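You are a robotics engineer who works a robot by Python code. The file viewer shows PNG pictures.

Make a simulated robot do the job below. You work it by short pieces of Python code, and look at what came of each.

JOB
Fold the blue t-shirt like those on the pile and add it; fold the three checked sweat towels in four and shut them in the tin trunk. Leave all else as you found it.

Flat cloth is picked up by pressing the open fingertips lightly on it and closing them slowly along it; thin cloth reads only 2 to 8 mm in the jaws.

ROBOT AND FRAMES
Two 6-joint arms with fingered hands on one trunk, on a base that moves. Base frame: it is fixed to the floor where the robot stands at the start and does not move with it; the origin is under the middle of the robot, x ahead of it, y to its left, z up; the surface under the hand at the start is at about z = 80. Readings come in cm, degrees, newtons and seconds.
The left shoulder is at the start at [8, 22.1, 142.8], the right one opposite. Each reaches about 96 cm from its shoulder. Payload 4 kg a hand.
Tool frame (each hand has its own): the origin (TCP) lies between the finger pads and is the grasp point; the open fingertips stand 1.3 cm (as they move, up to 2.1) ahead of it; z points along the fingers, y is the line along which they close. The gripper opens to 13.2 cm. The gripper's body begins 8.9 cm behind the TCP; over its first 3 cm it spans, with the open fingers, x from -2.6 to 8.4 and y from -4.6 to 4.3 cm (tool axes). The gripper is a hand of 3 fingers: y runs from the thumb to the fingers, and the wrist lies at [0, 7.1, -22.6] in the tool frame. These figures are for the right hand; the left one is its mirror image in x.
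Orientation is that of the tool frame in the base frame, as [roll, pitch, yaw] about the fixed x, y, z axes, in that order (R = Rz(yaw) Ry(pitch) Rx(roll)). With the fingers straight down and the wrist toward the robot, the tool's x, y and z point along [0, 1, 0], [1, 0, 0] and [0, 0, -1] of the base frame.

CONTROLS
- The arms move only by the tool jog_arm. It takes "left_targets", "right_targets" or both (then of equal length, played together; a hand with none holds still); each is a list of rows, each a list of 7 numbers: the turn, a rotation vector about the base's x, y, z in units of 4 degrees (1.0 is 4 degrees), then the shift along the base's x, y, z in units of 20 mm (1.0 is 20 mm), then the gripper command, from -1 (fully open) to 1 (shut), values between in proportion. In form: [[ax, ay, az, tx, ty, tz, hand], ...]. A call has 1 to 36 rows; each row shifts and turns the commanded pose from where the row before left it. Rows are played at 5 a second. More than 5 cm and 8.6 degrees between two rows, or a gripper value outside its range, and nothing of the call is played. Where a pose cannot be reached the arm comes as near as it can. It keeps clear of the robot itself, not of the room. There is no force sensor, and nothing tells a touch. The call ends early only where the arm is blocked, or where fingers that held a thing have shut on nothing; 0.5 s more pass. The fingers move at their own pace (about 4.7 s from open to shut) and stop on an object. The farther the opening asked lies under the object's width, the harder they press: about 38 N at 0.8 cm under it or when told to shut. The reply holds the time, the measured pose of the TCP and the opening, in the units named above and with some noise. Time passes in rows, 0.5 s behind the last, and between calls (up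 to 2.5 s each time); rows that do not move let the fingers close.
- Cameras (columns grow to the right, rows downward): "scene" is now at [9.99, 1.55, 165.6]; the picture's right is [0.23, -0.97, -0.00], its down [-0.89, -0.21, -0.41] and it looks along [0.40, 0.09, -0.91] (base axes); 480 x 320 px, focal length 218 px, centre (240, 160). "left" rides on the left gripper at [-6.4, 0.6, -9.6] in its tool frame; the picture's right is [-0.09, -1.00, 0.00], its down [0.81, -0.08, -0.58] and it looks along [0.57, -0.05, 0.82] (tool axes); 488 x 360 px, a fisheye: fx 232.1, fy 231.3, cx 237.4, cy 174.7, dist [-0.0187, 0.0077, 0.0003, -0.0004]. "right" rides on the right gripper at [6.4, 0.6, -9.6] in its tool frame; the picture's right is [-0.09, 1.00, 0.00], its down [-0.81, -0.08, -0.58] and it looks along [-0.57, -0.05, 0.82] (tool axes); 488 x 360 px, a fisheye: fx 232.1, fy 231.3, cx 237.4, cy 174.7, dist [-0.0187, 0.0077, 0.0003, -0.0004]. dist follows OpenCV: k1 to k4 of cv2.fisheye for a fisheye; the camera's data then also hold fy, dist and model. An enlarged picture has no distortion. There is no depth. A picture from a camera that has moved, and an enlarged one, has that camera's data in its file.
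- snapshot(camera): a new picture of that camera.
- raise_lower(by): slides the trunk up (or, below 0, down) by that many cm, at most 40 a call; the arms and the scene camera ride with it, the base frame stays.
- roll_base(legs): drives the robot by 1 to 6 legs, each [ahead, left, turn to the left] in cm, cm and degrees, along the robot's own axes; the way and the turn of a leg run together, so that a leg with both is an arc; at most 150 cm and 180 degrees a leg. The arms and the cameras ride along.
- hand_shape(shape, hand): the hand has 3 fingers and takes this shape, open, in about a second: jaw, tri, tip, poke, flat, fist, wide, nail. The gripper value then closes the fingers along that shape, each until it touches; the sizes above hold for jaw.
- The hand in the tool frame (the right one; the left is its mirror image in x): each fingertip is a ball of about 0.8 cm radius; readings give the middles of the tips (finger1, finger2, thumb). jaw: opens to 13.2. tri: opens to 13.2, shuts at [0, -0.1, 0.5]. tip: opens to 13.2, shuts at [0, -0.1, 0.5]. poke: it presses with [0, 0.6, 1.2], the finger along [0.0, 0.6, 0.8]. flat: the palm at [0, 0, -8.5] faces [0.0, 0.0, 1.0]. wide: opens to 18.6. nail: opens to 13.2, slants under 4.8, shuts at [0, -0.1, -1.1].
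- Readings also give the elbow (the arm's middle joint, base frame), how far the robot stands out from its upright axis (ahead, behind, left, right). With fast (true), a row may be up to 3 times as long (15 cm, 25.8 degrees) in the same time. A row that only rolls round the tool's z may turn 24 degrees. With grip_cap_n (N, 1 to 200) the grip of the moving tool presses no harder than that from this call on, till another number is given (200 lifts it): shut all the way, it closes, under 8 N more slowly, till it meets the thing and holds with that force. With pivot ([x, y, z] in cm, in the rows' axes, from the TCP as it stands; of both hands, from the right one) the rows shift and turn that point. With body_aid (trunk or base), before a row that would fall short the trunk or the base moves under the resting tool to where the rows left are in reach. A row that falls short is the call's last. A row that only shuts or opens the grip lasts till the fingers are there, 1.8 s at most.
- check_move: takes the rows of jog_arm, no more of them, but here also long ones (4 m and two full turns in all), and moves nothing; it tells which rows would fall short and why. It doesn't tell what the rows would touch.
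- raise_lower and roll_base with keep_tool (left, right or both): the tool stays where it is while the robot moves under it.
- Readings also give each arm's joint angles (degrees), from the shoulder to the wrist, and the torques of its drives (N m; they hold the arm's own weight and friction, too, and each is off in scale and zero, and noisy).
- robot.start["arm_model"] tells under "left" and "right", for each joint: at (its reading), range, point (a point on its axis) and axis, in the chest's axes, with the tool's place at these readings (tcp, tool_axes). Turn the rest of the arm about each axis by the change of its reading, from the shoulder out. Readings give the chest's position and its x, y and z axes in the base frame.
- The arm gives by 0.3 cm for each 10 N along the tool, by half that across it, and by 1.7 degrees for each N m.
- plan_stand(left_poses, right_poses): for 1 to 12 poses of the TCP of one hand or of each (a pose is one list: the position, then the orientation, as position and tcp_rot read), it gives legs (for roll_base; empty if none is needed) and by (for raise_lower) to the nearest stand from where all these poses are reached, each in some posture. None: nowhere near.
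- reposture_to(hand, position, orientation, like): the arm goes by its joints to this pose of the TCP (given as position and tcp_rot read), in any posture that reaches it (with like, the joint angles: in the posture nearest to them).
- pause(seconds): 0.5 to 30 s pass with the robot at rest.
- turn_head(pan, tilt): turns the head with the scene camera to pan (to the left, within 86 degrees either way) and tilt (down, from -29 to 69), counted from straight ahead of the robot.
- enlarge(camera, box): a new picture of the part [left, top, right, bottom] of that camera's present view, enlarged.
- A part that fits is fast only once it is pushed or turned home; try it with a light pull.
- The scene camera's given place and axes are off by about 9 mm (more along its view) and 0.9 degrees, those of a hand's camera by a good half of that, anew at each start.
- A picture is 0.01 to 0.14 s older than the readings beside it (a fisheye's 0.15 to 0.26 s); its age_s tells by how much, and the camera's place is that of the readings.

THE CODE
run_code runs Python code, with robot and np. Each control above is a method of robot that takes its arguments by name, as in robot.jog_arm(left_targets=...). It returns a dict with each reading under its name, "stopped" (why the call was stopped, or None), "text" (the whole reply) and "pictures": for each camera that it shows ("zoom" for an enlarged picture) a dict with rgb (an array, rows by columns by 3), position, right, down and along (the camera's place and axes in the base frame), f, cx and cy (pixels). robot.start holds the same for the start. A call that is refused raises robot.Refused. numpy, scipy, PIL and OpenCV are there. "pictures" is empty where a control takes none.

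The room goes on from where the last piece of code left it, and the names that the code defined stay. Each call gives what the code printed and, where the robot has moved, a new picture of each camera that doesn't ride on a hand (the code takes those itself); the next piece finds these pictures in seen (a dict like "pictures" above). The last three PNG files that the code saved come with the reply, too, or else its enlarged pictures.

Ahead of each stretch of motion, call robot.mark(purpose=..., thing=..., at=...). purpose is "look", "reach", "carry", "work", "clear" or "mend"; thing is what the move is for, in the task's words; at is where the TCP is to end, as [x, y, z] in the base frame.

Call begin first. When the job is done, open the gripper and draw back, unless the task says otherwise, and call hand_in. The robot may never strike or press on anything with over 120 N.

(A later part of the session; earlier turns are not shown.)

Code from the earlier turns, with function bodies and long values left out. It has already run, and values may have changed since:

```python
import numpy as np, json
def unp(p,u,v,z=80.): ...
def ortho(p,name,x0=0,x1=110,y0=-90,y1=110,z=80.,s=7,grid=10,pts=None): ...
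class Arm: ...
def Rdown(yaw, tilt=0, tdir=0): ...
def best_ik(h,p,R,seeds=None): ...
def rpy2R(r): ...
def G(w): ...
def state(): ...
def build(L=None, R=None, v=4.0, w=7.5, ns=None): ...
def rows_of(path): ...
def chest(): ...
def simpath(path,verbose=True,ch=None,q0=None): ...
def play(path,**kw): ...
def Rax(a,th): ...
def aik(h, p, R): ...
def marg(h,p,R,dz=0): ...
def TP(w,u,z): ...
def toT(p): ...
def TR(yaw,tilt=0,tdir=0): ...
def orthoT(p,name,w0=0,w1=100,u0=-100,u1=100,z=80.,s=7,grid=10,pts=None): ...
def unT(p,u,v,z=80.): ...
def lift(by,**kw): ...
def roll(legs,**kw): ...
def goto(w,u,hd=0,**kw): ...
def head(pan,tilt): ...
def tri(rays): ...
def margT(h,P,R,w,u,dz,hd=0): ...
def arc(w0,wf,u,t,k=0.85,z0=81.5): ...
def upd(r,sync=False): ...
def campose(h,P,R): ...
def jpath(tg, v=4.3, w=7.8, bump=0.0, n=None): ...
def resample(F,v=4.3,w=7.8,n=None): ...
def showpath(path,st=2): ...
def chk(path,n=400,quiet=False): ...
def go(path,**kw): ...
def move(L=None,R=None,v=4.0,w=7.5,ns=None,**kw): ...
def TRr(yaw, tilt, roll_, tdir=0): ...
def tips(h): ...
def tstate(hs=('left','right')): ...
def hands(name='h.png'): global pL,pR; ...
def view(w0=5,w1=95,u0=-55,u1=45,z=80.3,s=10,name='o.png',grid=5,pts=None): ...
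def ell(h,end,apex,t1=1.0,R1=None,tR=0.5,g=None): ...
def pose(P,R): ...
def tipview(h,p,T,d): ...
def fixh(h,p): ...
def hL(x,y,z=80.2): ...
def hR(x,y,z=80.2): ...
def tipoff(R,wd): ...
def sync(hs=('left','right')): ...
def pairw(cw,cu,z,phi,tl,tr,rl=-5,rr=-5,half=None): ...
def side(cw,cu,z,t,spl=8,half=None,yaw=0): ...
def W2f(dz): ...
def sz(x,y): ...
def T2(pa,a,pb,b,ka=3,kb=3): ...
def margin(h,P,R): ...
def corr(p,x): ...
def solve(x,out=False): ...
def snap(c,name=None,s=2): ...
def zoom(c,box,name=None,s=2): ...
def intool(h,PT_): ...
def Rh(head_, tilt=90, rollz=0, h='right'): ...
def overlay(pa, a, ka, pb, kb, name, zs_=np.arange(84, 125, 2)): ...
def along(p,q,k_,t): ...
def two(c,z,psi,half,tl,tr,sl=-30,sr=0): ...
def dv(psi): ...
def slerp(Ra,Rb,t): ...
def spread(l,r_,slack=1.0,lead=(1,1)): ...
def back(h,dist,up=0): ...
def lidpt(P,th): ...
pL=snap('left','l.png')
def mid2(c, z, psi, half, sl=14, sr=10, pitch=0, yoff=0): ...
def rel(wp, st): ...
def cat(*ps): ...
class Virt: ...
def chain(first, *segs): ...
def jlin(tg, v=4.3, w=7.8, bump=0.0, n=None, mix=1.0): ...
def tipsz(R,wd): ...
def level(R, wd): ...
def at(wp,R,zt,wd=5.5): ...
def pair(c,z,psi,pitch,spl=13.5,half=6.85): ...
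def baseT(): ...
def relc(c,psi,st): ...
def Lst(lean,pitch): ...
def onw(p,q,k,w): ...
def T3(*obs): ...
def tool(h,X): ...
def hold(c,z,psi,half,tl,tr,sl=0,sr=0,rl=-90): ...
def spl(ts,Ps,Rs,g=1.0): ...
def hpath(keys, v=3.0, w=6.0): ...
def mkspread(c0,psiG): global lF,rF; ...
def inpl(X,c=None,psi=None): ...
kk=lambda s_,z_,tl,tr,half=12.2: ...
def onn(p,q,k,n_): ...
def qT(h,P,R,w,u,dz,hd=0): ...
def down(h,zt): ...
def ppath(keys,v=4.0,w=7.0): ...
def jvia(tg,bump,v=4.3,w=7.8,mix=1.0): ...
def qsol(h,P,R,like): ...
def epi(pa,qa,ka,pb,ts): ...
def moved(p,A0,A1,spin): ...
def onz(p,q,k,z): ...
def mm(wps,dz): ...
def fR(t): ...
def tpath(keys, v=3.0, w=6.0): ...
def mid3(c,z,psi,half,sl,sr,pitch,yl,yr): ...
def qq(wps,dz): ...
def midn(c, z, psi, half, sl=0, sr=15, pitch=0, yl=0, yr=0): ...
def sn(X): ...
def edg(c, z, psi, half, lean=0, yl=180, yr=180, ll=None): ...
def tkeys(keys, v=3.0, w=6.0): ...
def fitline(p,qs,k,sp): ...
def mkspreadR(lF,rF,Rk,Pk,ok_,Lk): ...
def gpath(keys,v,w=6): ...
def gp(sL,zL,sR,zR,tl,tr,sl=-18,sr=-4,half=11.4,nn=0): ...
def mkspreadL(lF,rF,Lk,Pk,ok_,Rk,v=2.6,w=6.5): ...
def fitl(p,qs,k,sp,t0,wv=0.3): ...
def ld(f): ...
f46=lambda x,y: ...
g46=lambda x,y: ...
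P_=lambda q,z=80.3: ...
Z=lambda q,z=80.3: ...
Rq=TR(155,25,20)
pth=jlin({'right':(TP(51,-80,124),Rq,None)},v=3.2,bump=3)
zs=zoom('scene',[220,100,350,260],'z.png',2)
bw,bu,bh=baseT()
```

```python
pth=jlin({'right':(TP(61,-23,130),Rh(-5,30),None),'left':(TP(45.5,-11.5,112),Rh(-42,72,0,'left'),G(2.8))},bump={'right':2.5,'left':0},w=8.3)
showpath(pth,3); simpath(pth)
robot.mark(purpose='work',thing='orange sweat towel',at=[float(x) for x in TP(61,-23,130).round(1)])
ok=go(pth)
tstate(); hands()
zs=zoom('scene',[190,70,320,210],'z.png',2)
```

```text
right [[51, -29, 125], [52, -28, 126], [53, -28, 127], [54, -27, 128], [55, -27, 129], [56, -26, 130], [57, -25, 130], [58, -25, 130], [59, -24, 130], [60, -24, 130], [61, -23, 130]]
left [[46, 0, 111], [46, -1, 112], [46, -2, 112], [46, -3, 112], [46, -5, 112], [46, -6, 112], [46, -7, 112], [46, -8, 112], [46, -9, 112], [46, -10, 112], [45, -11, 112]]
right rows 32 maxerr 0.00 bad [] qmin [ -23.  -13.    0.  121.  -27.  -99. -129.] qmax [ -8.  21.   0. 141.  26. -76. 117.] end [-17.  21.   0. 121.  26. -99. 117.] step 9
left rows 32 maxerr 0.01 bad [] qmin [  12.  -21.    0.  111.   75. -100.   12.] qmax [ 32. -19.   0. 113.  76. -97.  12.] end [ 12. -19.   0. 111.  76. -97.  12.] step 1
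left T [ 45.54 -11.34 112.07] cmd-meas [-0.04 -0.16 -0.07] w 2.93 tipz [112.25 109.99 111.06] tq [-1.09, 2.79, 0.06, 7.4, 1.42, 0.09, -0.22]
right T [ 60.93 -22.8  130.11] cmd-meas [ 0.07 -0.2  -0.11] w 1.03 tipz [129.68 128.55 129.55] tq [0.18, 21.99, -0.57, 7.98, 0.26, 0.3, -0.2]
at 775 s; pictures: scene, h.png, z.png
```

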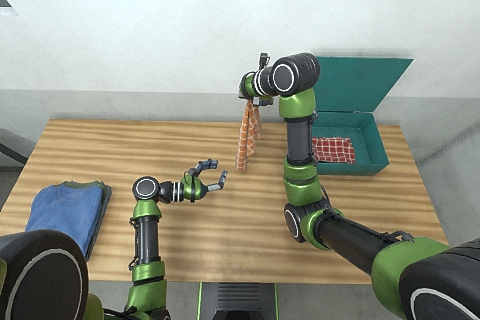

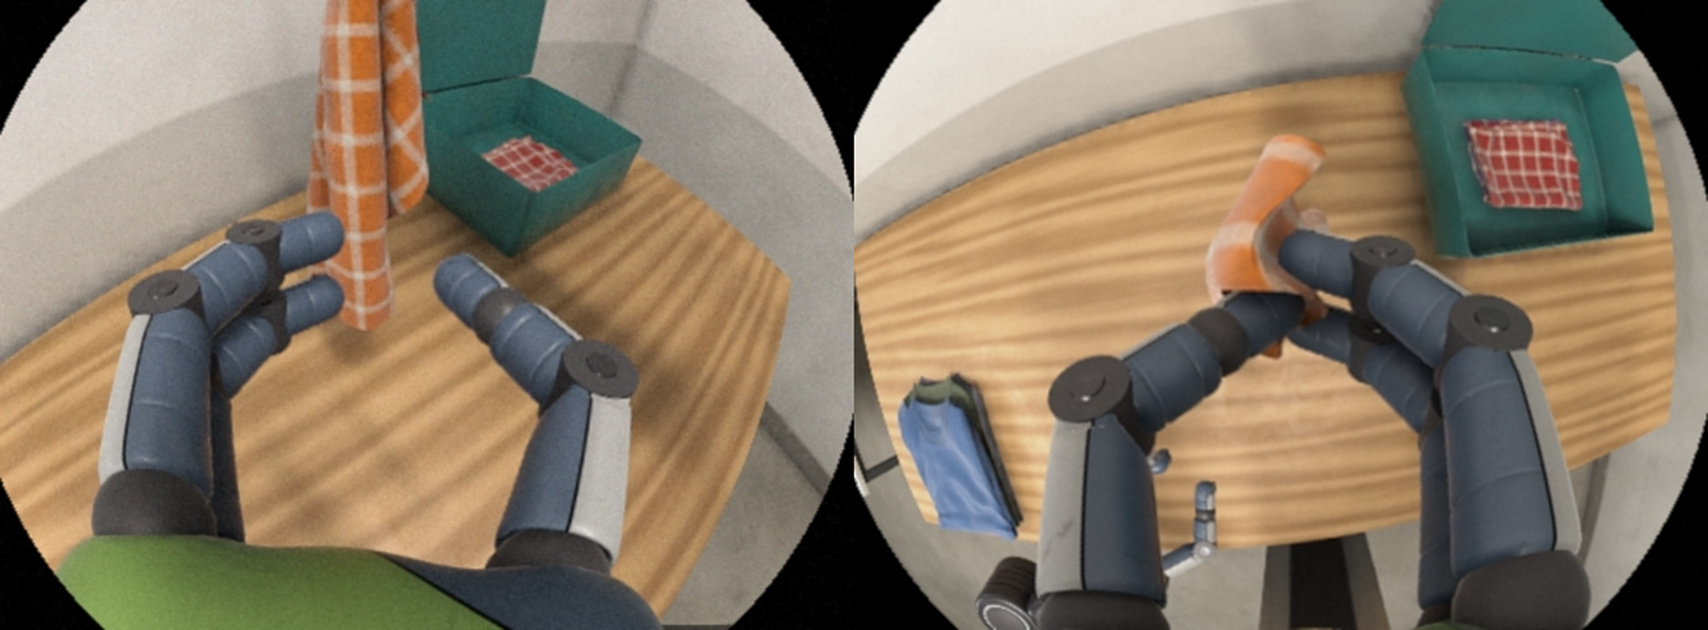

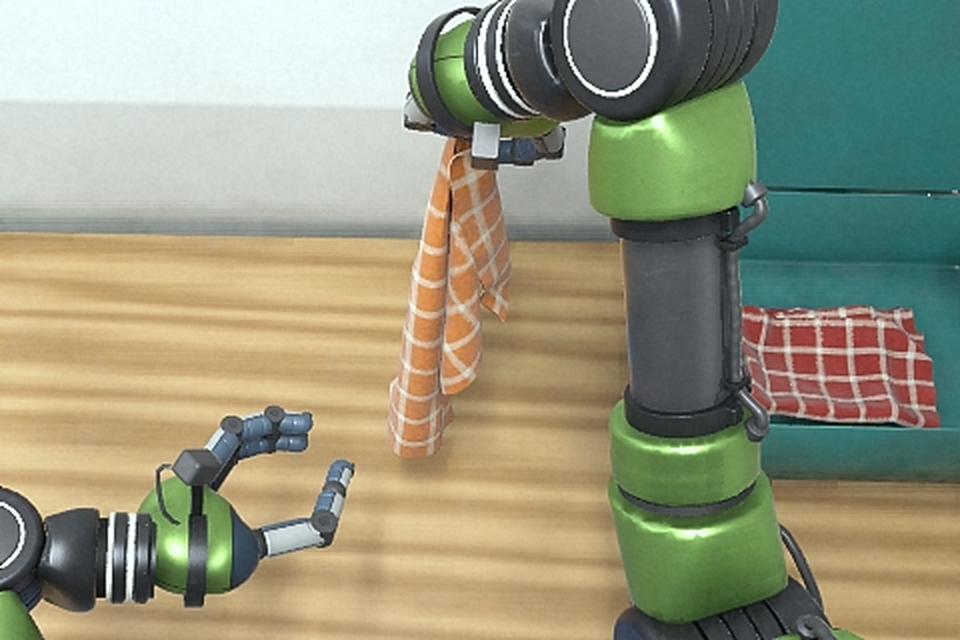

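```python
zl=zoom('left',[110,0,310,200],'zl.png',2)
zr=zoom('right',[170,60,320,215],'zr.png',2)
zs=zoom('scene',[220,85,280,175],'z.png',2)
```

```text
at 775 s; pictures: zl.png, zr.png, z.png
```

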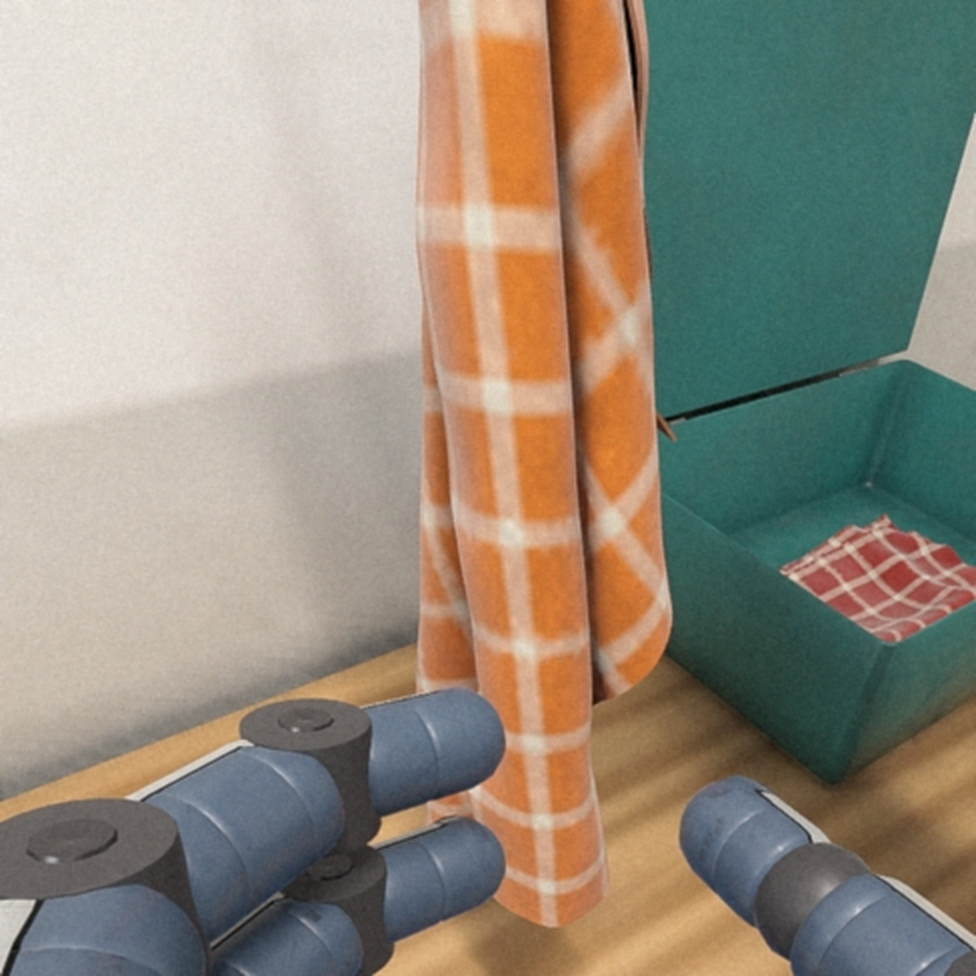

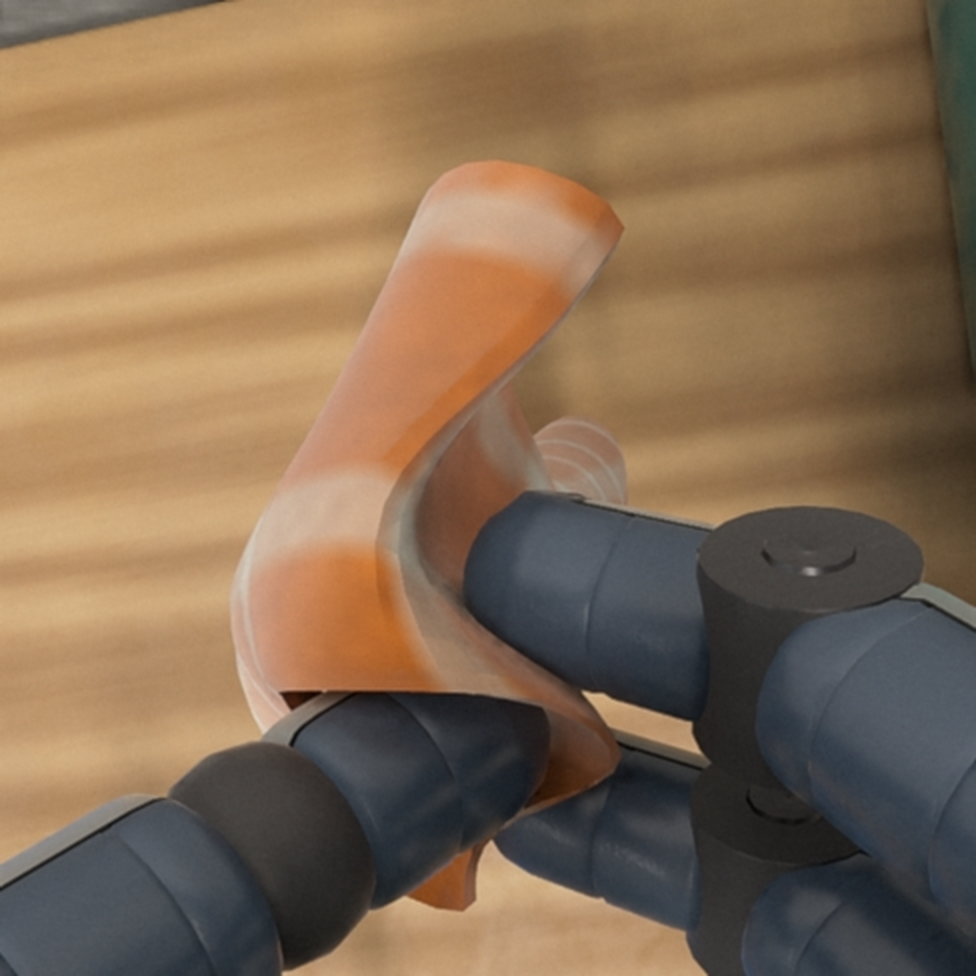

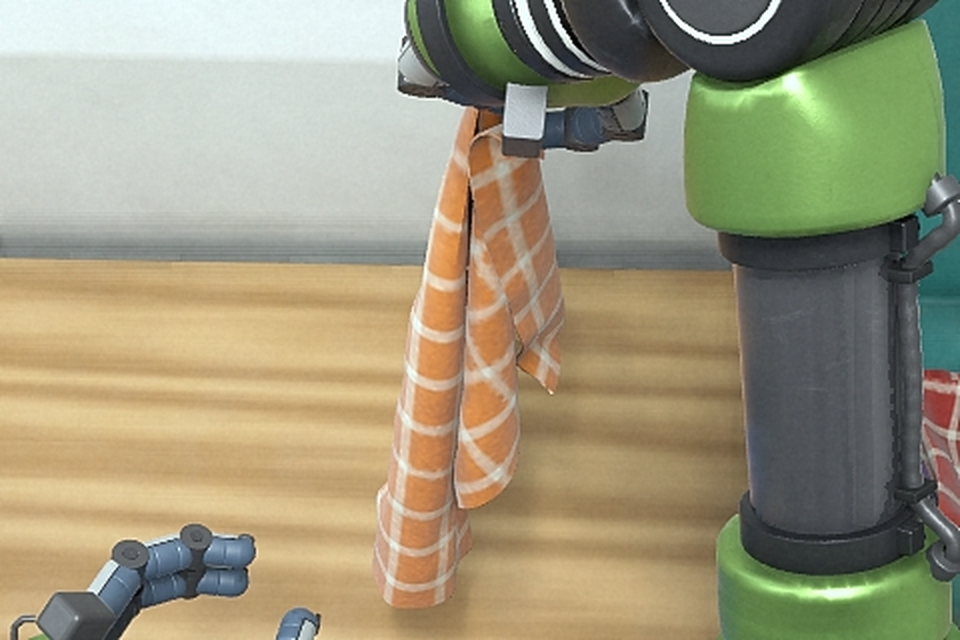

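```python
print('P',T3((zs,(552,392),2),(zl,(678,440),2)))
print('pleat bottom',T3((zs,(465,508),2),(zl,(605,700),2)))
print('lowest',T3((zs,(410,607),2),(zl,(555,927),2)))
print('x',T3((zs,(490,375),2),(zl,(630,325),2)))
print('x2',T3((zs,(470,445),2),(zl,(610,522),2)))
for q in [(520,365),(565,318),(540,155),(545,352)]: print(q,[along(zs,q,2,t) for t in(80,84,88)])
z2=zoom('scene',[235,95,270,145],'z.png',2)
z3=zoom('left',[200,0,270,150],'zl.png',2)
```

```text
P (array([ 59.4, -26.1, 109.4]), [0.18, 0.18])
pleat bottom (array([ 56.7, -21.6, 101.7]), [0.17, 0.17])
lowest (array([ 56. , -18.6,  89.5]), [0.1, 0.1])
x (array([ 57.8, -22.4, 113.8]), [0.05, 0.05])
x2 (array([ 56.8, -21.5, 108.8]), [0.27, 0.27])
(520, 365) [array([ 58. , -23.9, 114.3]), array([ 60.3, -24.2, 111. ]), array([ 62.5, -24.4, 107.7])]
(565, 318) [array([ 59.9, -26.1, 115.8]), array([ 62.2, -26.5, 112.6]), array([ 64.6, -26.8, 109.4])]
(540, 155) [array([ 66.2, -24.5, 120.8]), array([ 68.9, -24.8, 117.8]), array([ 71.5, -25.1, 114.8])]
(545, 352) [array([ 58.5, -25.1, 114.8]), array([ 60.8, -25.5, 111.5]), array([ 63.1, -25.8, 108.2])]
at 775 s; pictures: z.png, zl.png
```

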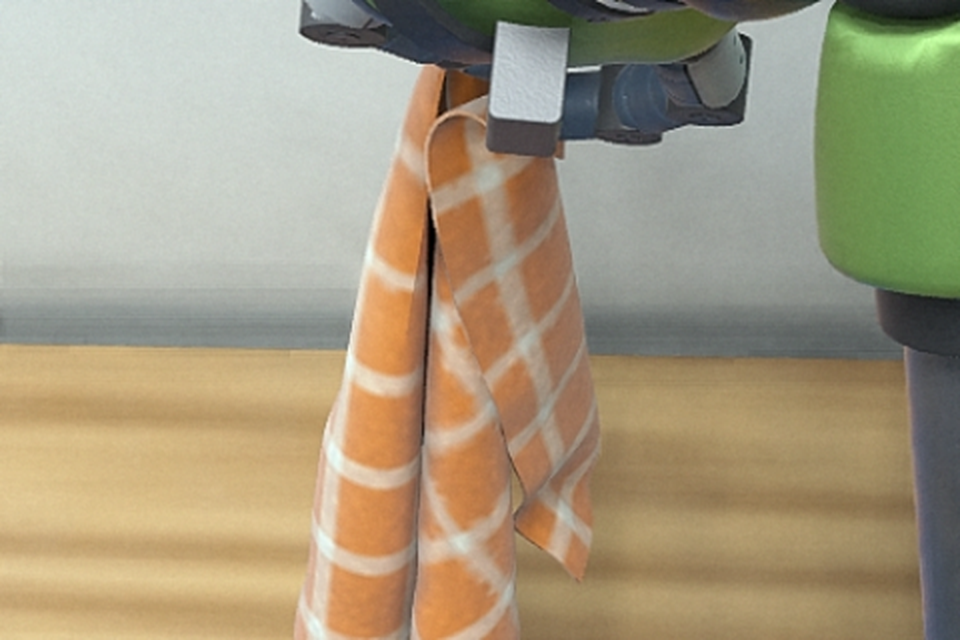

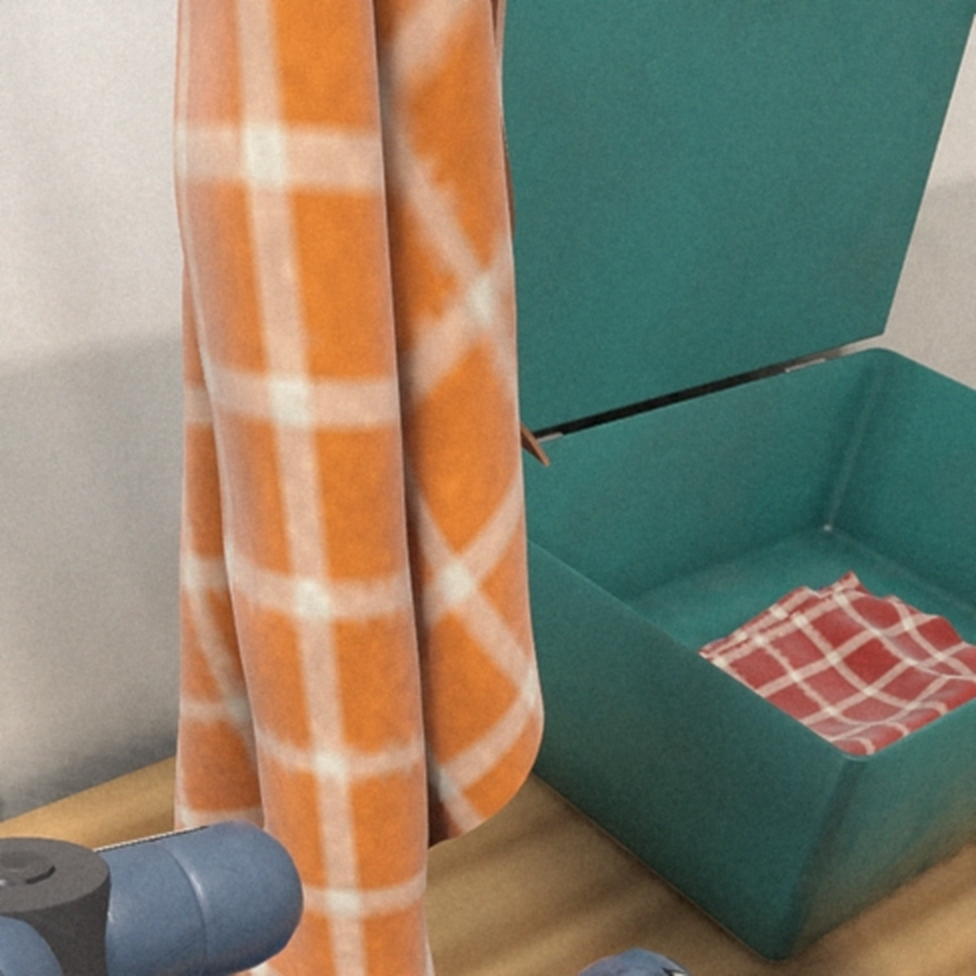

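```python
Rr=Rh(-5,25)
print(round(margT('right',TP(51,-34,116),Rr,bw,bu,15.4)),round(margT('left',TP(42,-24,99),Rh(-42,72,0,'left'),bw,bu,15.4)))
robot.mark(purpose='work',thing='orange sweat towel',at=[float(x) for x in TP(51,-34,116).round(1)])
ok=move(R=[(TP(60,-24,125),None,None),(TP(51,-34,116),Rr,None)],L=[(TP(44.5,-14,108),None,None),(TP(41,-23,99),None,None)],v=[2,2])
tstate(); hands()
zs=zoom('scene',[225,110,315,200],'z.png',2)
```

```text
18 46
left T [ 41.08 -22.93  99.08] cmd-meas [-0.08 -0.07 -0.08] w 2.93 tipz [99.26 97.   98.07] tq [-0.05, 3.29, -0.3, 6.69, 1.01, -0.24, -0.26]
right T [ 51.06 -33.81 116.1 ] cmd-meas [-0.06 -0.19 -0.1 ] w 1.03 tipz [115.56 114.63 115.54] tq [-0.65, 10.34, -0.65, 8.9, 0.45, 0.24, -0.16]
at 779 s; pictures: scene, h.png, z.png
```

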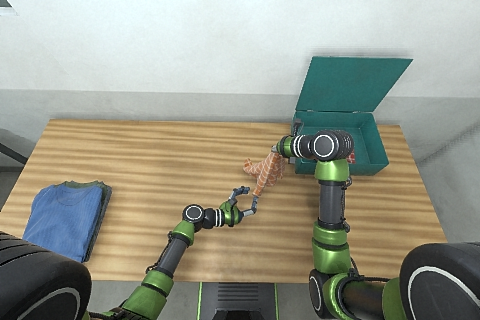

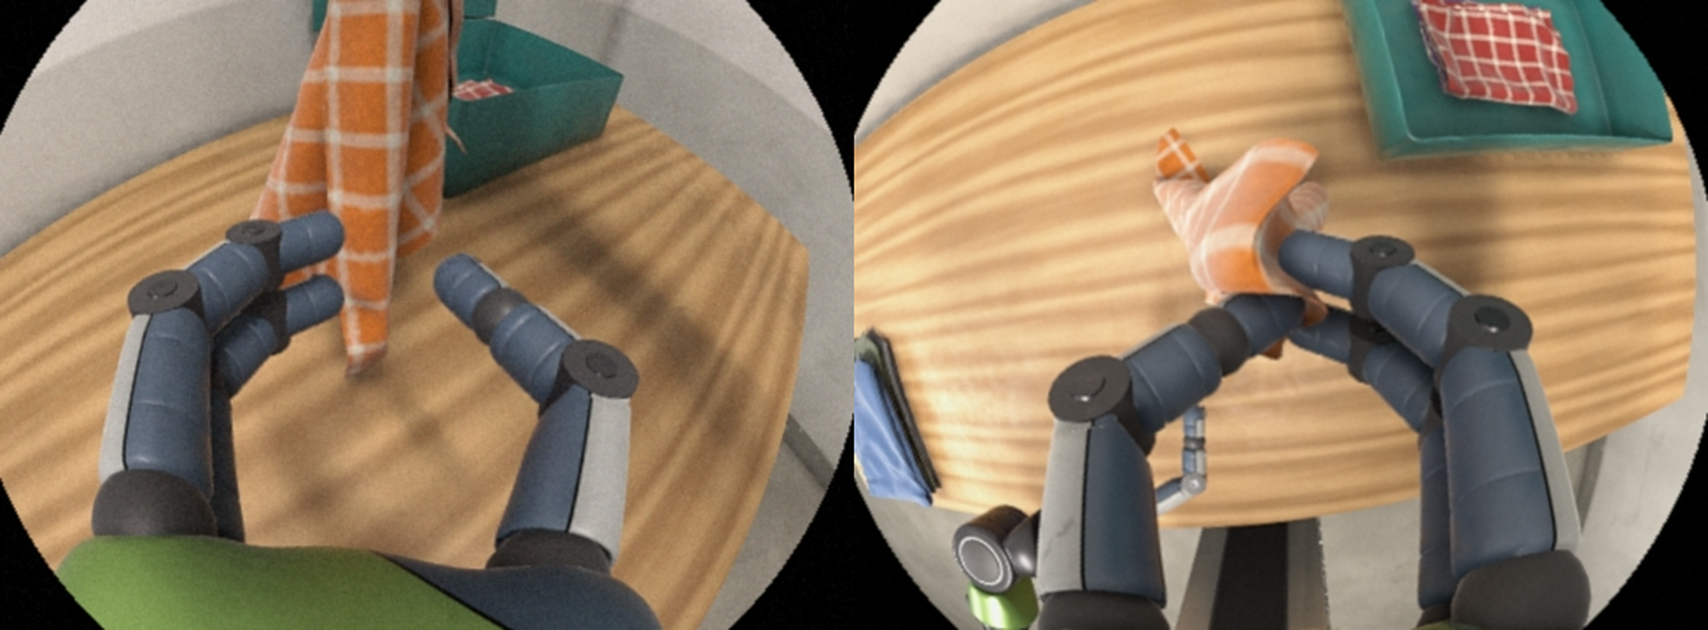

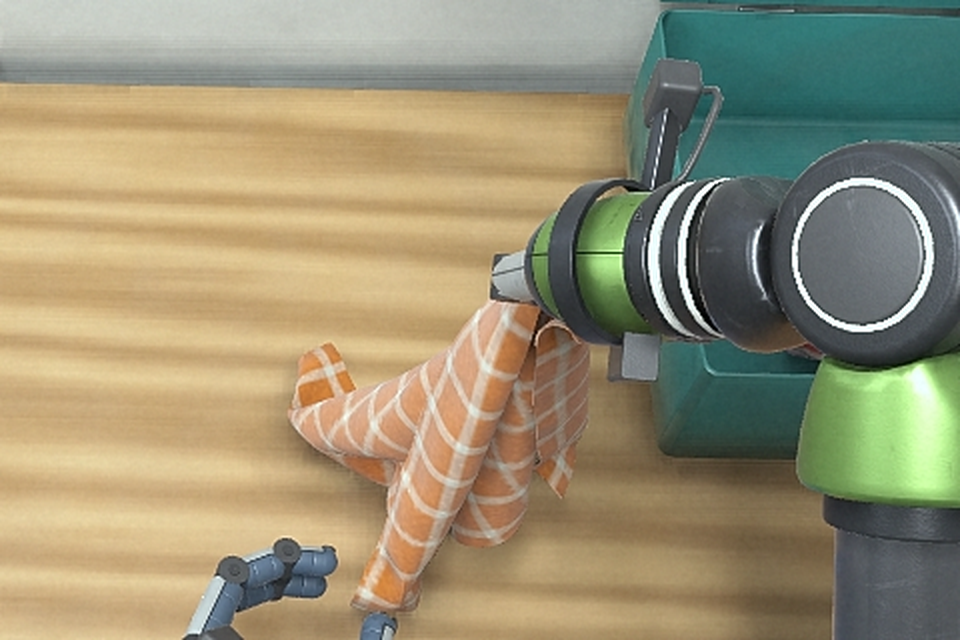

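```python
zl=zoom('left',[205,0,325,120],'zl.png',2)
z2=zoom('scene',[262,145,297,190],'z.png',2)
print('P',T3((zs,(562,497),2),(pL,(466,151),1.75)))
print('front foot',T3((zs,(385,610),2),(pL,(358,374),1.75)))
print('pleat2 bottom',T3((zs,(458,540),2),(pL,(400,255),1.75)))
```

```text
P (array([ 49.4, -36.2,  95.1]), [0.09, 0.09])
front foot (array([ 49.5, -27.3,  73.7]), [0.22, 0.22])
pleat2 bottom (array([ 49. , -30.8,  88.6]), [0.05, 0.05])
at 779 s; pictures: zl.png, z.png
```

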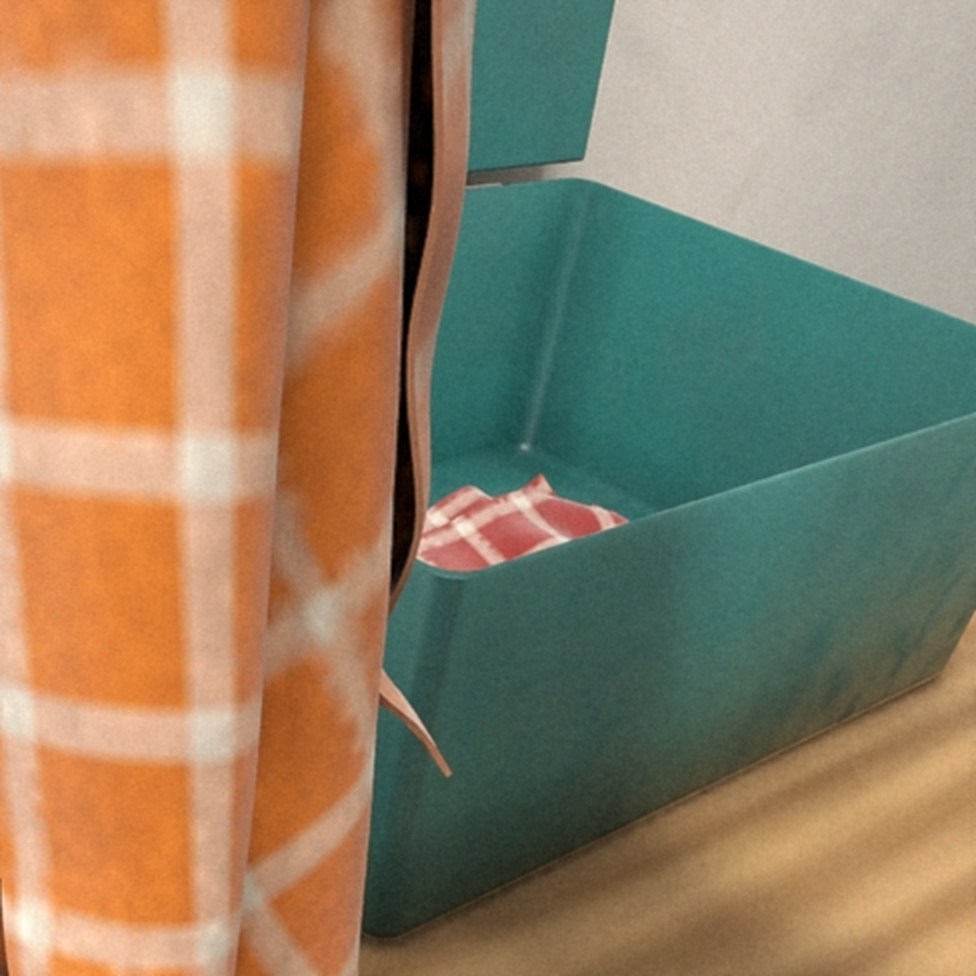

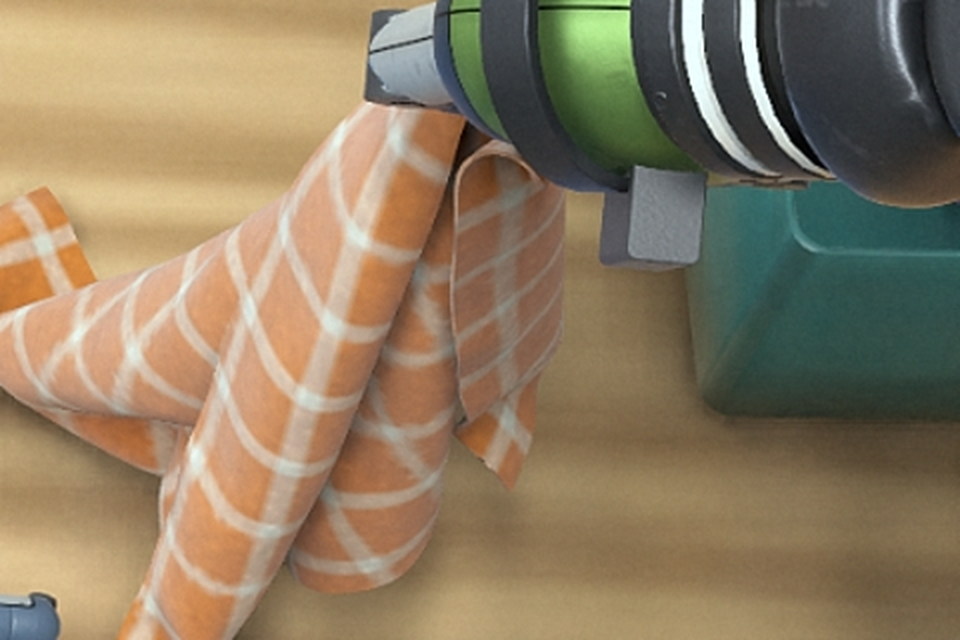

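```python
for yw in(-95,-70,-115):
  for tl_,td in((0,0),(20,45),(20,90),(35,90),(20,135),(25,-60),(40,-60),(25,-100)):
    print(yw,tl_,td,[round(margT('right',TP(*P_w),TR(yw,tl_,td),bw,bu,15.4)) for P_w in[(51,-34,116),(60,-30,116),(66,-25,116),(60,-15,116),(51,-45,114)]])
print('taker')
for P_w in[(50,-36,98),(60,-30,98),(64,-25,98),(50,-46,96)]:
    print(P_w,[(hd_,round(margT('left',TP(*P_w),Rh(hd_,72,0,'left'),bw,bu,15.4))) for hd_ in(0,-15,-30,-45,-60,-75,-90)])
```

```text
-95 0 0 [3, 9, 17, 21, -4]
-95 20 45 [14, 21, 28, 35, 4]
-95 20 90 [7, 14, 21, 28, -3]
-95 35 90 [9, 16, 23, 32, -3]
-95 20 135 [-1, 7, 15, 20, -9]
-95 25 -60 [8, 13, 19, 20, 6]
-95 40 -60 [13, 17, 23, 22, 16]
-95 25 -100 [-5, 2, 11, 12, -7]
-70 0 0 [-11, -4, 4, 8, -18]
-70 20 45 [-1, 6, 12, 19, -11]
-70 20 90 [-7, 0, 7, 14, -17]
-70 35 90 [-5, 2, 8, 17, -17]
-70 20 135 [-13, -6, 3, 8, -22]
-70 25 -60 [-8, -2, 6, 8, -10]
-70 40 -60 [-3, 2, 9, 9, -1]
-70 25 -100 [-18, -10, 1, 2, -20]
-115 0 0 [13, 19, 26, 28, 7]
-115 20 45 [23, 33, 39, 37, 16]
-115 20 90 [17, 24, 31, 33, 8]
-115 35 90 [20, 28, 35, 40, 8]
-115 20 135 [8, 15, 23, 26, 0]
-115 25 -60 [20, 24, 30, 29, 20]
-115 40 -60 [23, 29, 34, 31, 20]
-115 25 -100 [4, 11, 19, 19, 5]
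taker
(50, -36, 98) [(0, 31), (-15, 20), (-30, 58), (-45, 54), (-60, 42), (-75, 26), (-90, -99)]
(60, -30, 98) [(0, -15), (-15, 50), (-30, 48), (-45, 39), (-60, 21), (-75, -99), (-90, -99)]
(64, -25, 98) [(0, 32), (-15, 48), (-30, 43), (-45, 31), (-60, -99), (-75, -99), (-90, -99)]
(50, -46, 96) [(0, 14), (-15, -5), (-30, 36), (-45, 33), (-60, 22), (-75, -99), (-90, -99)]
at 779 s; pictures: none, as the robot has not moved
```

```python
for yw in(-95,-105,-115):
  for tl_ in(15,22):
    td=yw-135
    print(yw,tl_,[round(margT('right',TP(*P_w),TR(yw,tl_,td),bw,bu,15.4)) for P_w in[(62,-15,128),(66,-15,128),(70,-15,128),(66,-8,128),(66,-15,124)]],qT('right',TP(66,-15,128),TR(yw,tl_,td),bw,bu,15.4))
for P_w in[(58,-13,110),(60,-8,110),(62,-13,108)]:
    print(P_w,[(hd_,round(margT('left',TP(*P_w),Rh(hd_,72,0,'left'),bw,bu,15.4))) for hd_ in(-30,-45,-55,-65)])
```

```text
-95 15 [12, 14, 17, 20, 17] [ -15.   45.    0.   75.   52. -101.  133.]
-95 22 [13, 15, 18, 22, 18] [ -13.   46.    0.   71.   58. -100.  134.]
-105 15 [16, 19, 22, 25, 22] [-15.  42.   0.  81.  48. -96. 141.]
-105 22 [18, 21, 23, 27, 24] [-13.  42.   0.  78.  55. -94. 142.]
-115 15 [19, 23, 27, 21, 26] [-15.  39.   0.  86.  42. -92. 149.]
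-115 22 [19, 23, 27, 21, 27] [-13.  38.   0.  85.  49. -89. 149.]
(58, -13, 110) [(-30, 40), (-45, 21), (-55, 10), (-65, 1)]
(60, -8, 110) [(-30, 33), (-45, 15), (-55, 5), (-65, -4)]
(62, -13, 108) [(-30, 41), (-45, 23), (-55, 13), (-65, 4)]
at 779 s; pictures: none, as the robot has not moved
```

```python
robot.mark(purpose='work',thing='orange sweat towel',at=[float(x) for x in TP(66,-16,129).round(1)])
pth=build(R=[(TP(58,-27,125),TR(-94,8,20),None),(TP(66,-16,129),TR(-93,22,132),None)],L=[(TP(43,-16,104),None,None),(TP(48.5,-5.5,111),Rh(-40,72,0,'left'),None)],v=[2.6,2.4],w=5)
simpath(pth)
ok=go(pth)
tstate(); hands()
zs=zoom('scene',[200,75,300,185],'z.png',2)
```

```text
left rows 12 maxerr 0.00 bad [] qmin [ -14.  -21.    0.   91.   76. -104.   -4.] qmax [ 21. -13.   0. 104.  83. -67.  10.] end [  21.  -13.    0.  104.   76. -104.   10.] step 4
right rows 12 maxerr 0.00 bad [] qmin [ -10.   -1.    0.   70.   37. -110.  105.] qmax [ -3.  47.   0. 128.  60. -97. 133.] end [ -10.   47.    0.   70.   60. -103.  133.] step 9
left T [ 48.59  -5.44 111.05] cmd-meas [-0.09 -0.06 -0.05] w 2.93 tipz [111.23 108.97 110.05] tq [-0.31, 5.42, 0.1, 7.41, 1.33, 0.1, -0.18]
right T [ 65.98 -15.73 129.07] cmd-meas [ 0.02 -0.27 -0.07] w 0.95 tipz [127.49 128.16 128.49] tq [-0.23, 32.04, -0.67, 8.74, 0.89, 0.17, -0.18]
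at 783 s; pictures: scene, h.png, z.png
```

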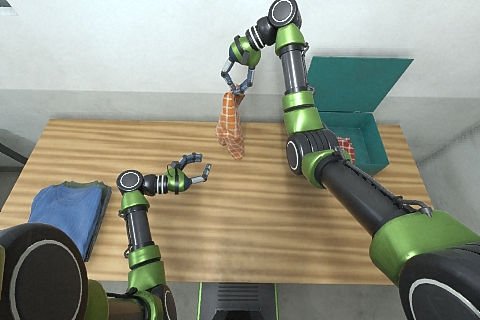

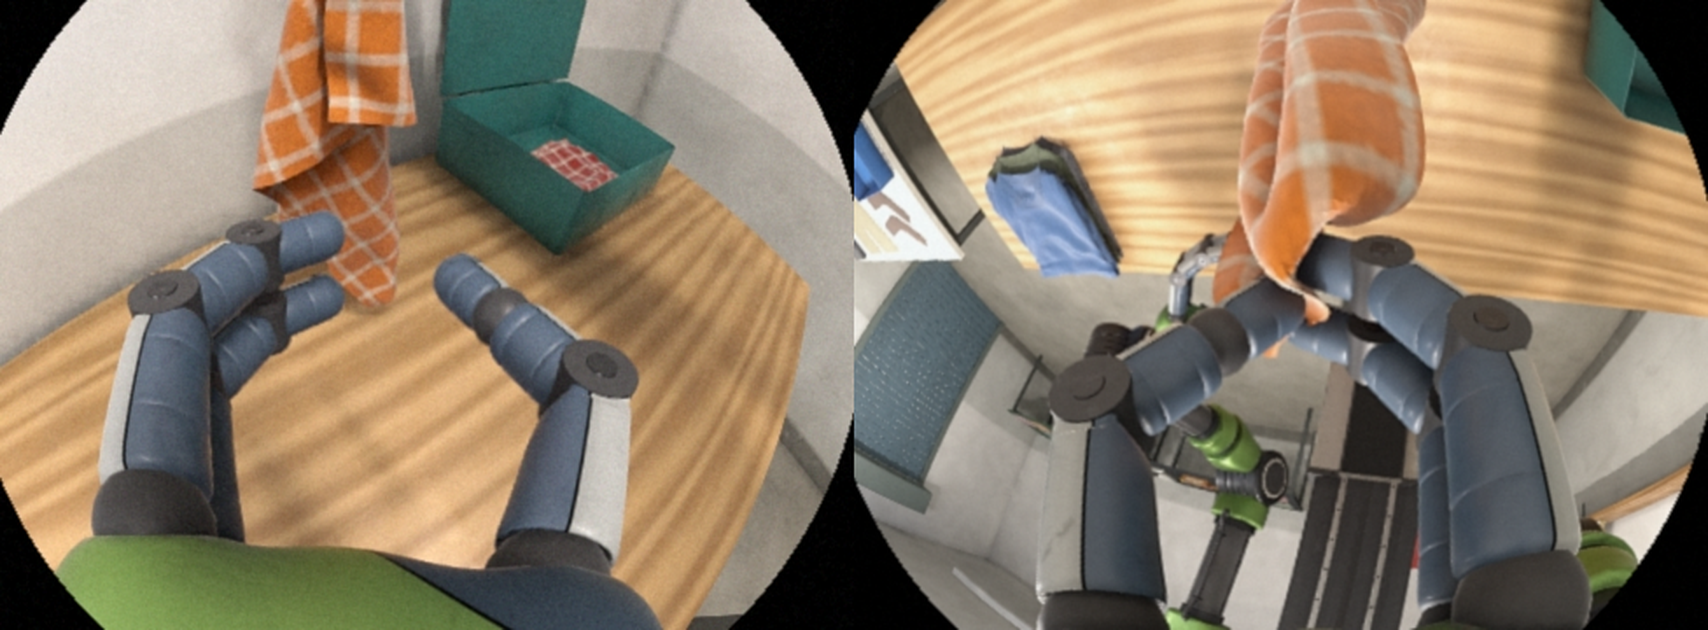

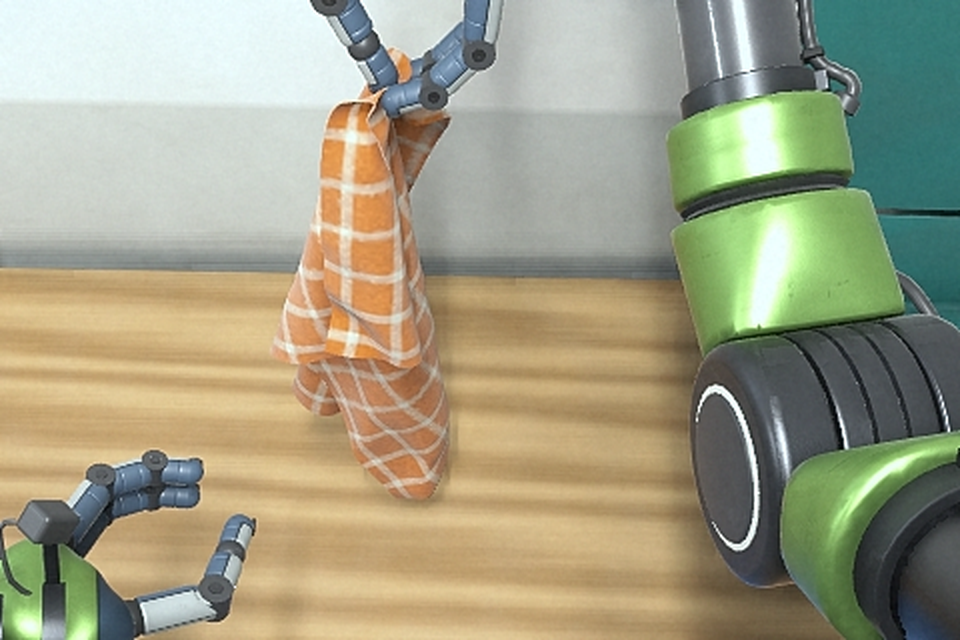

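```python
zl=zoom('left',[135,0,255,120],'zl.png',2)
z2=zoom('scene',[210,85,255,150],'z.png',2)
print('P',T3((zs,(325,353),2),(pL,(327,122),1.75)))
print('fold',T3((zs,(412,368),2),(pL,(415,126),1.75)))
print('left pleat',T3((zs,(272,353),2),(pL,(254,188),1.75)))
```

```text
P (array([ 62.1, -11.3, 108.9]), [0.49, 0.49])
fold (array([ 61.6, -17.5, 107.3]), [0.01, 0.01])
left pleat (array([ 65.4,  -6.9, 103.7]), [0.51, 0.51])
at 787 s; pictures: zl.png, z.png
```

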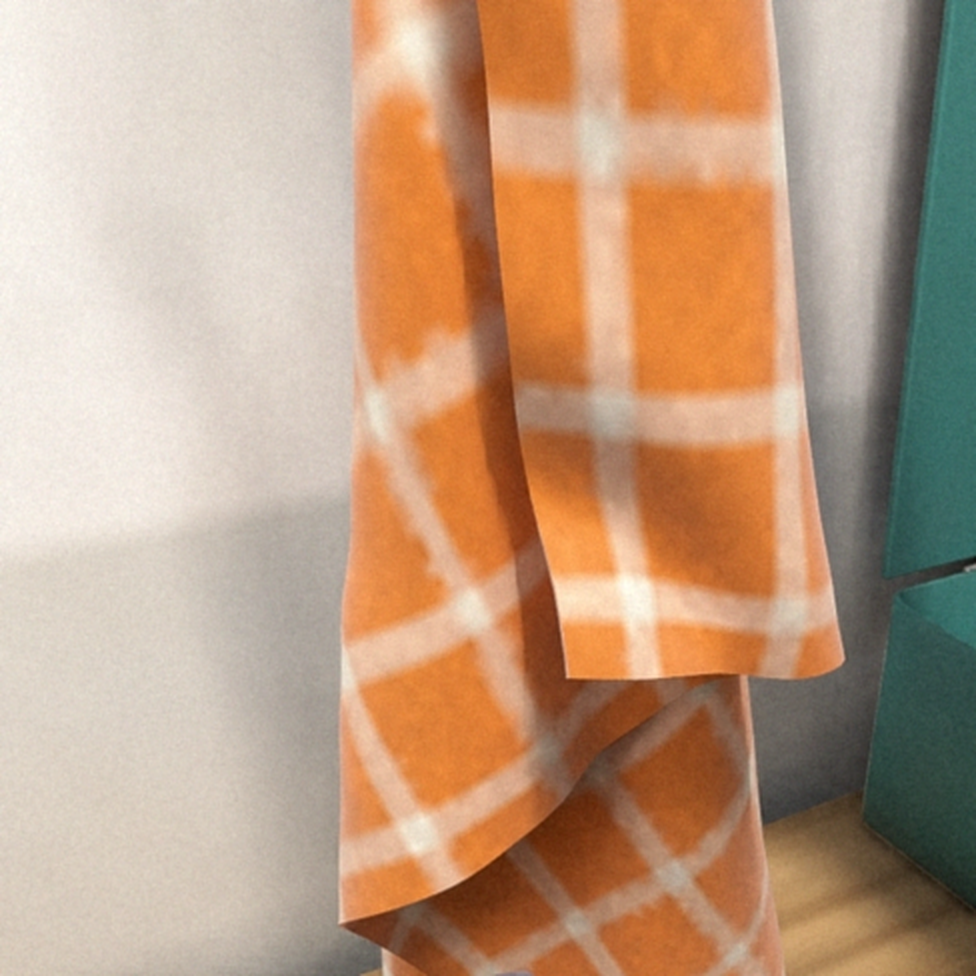

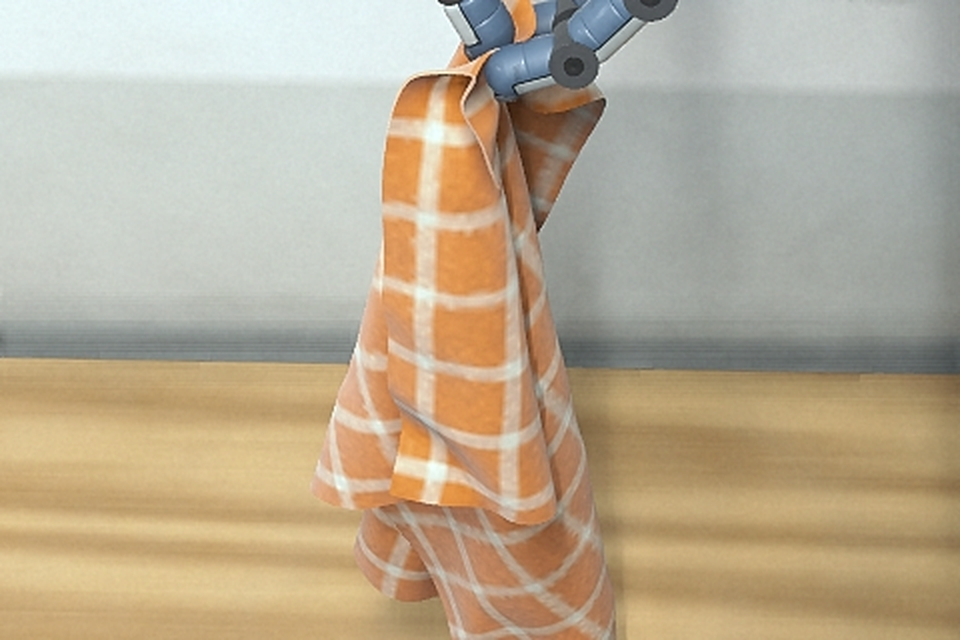

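```python
for nm,a,b in [('x1',(635,598),(435,470)),('x2',(612,412),(428,428)),('x3',(598,148),(426,365)),('y1',(790,615),(510,505)),('y2',(787,410),(510,440)),('tip',(567,678),(392,495)),('hem1',(556,597),(395,460)),('hem2',(516,400),(392,402)),('hem3',(492,140),(388,345))]:
    print(nm,T3((zl,a,2),(z2,b,2)))
best=[]
for hw in(56,60,64,68):
  for hu in(-32,-26,-20,-14):
    for hz in(116,122,128):
      for yw in(-80,-70,-60,-50):
        mh=margT('right',TP(hw,hu,hz),TR(yw,15,yw-150),bw,bu,15.4)
        if mh<3: continue
        Pp=np.array([hw,hu])+Rax([0,0,1],np.radians(yw+93))[:2,:2]@[-3.5,3]
        hd_=80+(yw+93)-180+15
        mt=margT('left',TP(*Pp,hz-18.5),Rh(hd_,72,0,'left'),bw,bu,15.4)
        best.append((round(min(mh,mt)),hw,hu,hz,yw,hd_,round(mh),round(mt)))
best.sort(reverse=True); print(best[:12])
```

```text
x1 (array([ 62.2, -13.5, 109.9]), [0.12, 0.12])
x2 (array([ 62.2, -13.3, 112.9]), [0.04, 0.04])
x3 (array([ 62.6, -13.3, 116.2]), [0.02, 0.02])
y1 (array([ 61.1, -16.5, 109.4]), [0.06, 0.06])
y2 (array([ 61.7, -16.5, 112.8]), [0.12, 0.12])
tip (array([ 61.7, -11.7, 109. ]), [0.02, 0.02])
hem1 (array([ 62.5, -11.9, 110.2]), [0.13, 0.13])
hem2 (array([ 63.2, -11.9, 113. ]), [0.07, 0.07])
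hem3 (array([ 63.4, -11.9, 116.2]), [0.1, 0.1])
[(11, 64, -14, 116, -70, -62, 11, 14), (10, 68, -14, 122, -70, -62, 10, 10), (9, 60, -20, 116, -80, -72, 9, 11), (8, 60, -14, 116, -70, -62, 8, 11), (8, 56, -20, 116, -80, -72, 8, 8), (7, 56, -14, 116, -70, -62, 7, 9), (6, 68, -14, 122, -60, -52, 6, 19), (6, 68, -20, 116, -60, -52, 6, 22), (6, 64, -14, 122, -70, -62, 6, 8), (6, 64, -14, 116, -60, -52, 6, 21), (6, 64, -20, 122, -80, -72, 6, 6), (6, 60, -14, 116, -80, -72, 14, 6)]
at 787 s; pictures: none, as the robot has not moved
```

```python
for P_w in[(68,-14,126),(70,-12,126),(70,-14,128),(72,-14,126),(70,-16,124)]:
    print(P_w,[(yw,tl_,td,round(margT('right',TP(*P_w),TR(yw,tl_,td),bw,bu,15.4))) for yw,tl_,td in((-70,20,140),(-70,20,155),(-65,20,140),(-60,20,130),(-70,28,150))])
for P_w in[(65,-12,108),(67,-12,108),(67,-15,106),(69,-14,108)]:
    print(P_w,[(hd_,tl_,round(margT('left',TP(*P_w),Rh(hd_,tl_,0,'left'),bw,bu,15.4))) for hd_,tl_ in((-45,72),(-50,72),(-55,72),(-50,85),(-55,85))])
```

```text
(68, -14, 126) [(-70, 20, 140, 7), (-70, 20, 155, 7), (-65, 20, 140, 5), (-60, 20, 130, 3), (-70, 28, 150, -99)]
(70, -12, 126) [(-70, 20, 140, 13), (-70, 20, 155, -99), (-65, 20, 140, -99), (-60, 20, 130, 9), (-70, 28, 150, -99)]
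(70, -14, 128) [(-70, 20, 140, 8), (-70, 20, 155, 2), (-65, 20, 140, 7), (-60, 20, 130, 4), (-70, 28, 150, -99)]
(72, -14, 126) [(-70, 20, 140, -99), (-70, 20, 155, -99), (-65, 20, 140, -99), (-60, 20, 130, -99), (-70, 28, 150, -99)]
(70, -16, 124) [(-70, 20, 140, 9), (-70, 20, 155, -99), (-65, 20, 140, 8), (-60, 20, 130, 5), (-70, 28, 150, -99)]
(65, -12, 108) [(-45, 72, 23), (-50, 72, 17), (-55, 72, 13), (-50, 85, 17), (-55, 85, 12)]
(67, -12, 108) [(-45, 72, 23), (-50, 72, 18), (-55, 72, 13), (-50, 85, 18), (-55, 85, 13)]
(67, -15, 106) [(-45, 72, 28), (-50, 72, 22), (-55, 72, 18), (-50, 85, 21), (-55, 85, 17)]
(69, -14, 108) [(-45, 72, 26), (-50, 72, 21), (-55, 72, 16), (-50, 85, 20), (-55, 85, 16)]
at 787 s; pictures: none, as the robot has not moved
```

```python
robot.mark(purpose='reach',thing='orange sweat towel',at=[float(x) for x in TP(63,-12,106.5).round(1)])
pth=build(R=[(TP(67,-12.5,125),TR(-70,18,140),None)],L=[(TP(56.8,-5.5,107.3),Rh(-47,74,0,'left'),G(3.0))],v=1.5,w=3.5)
simpath(pth)
ok=go(pth)
tstate(); hands()
z2=zoom('scene',[200,90,255,160],'z.png',2)
zl=zoom('left',[130,10,300,180],'zl.png',2)
```

```text
left rows 7 maxerr 0.00 bad [] qmin [  17.  -11.    0.   80.   76. -105.    0.] qmax [  20.    4.    0.  102.   76. -104.    9.] end [  17.    4.    0.   80.   76. -105.    0.] step 4
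right rows 7 maxerr 0.00 bad [] qmin [ -15.   48.    0.   51.   59. -108.  107.] qmax [ -11.   54.    0.   69.   60. -104.  130.] end [ -15.   54.    0.   51.   59. -108.  107.] step 4
left T [ 56.83  -5.44 107.3 ] cmd-meas [-0.03 -0.06 -0.  ] w 3.04 tipz [107.49 105.22 106.35] tq [-0.25, 13.46, -0.18, 7.0, 1.19, 0.02, -0.19]
right T [ 67.02 -12.19 125.08] cmd-meas [-0.02 -0.31 -0.08] w 0.95 tipz [123.62 124.02 124.5 ] tq [-0.63, 35.13, -0.47, 8.1, 0.87, -0.21, -0.28]
at 790 s; pictures: scene, h.png, z.png, zl.png
```

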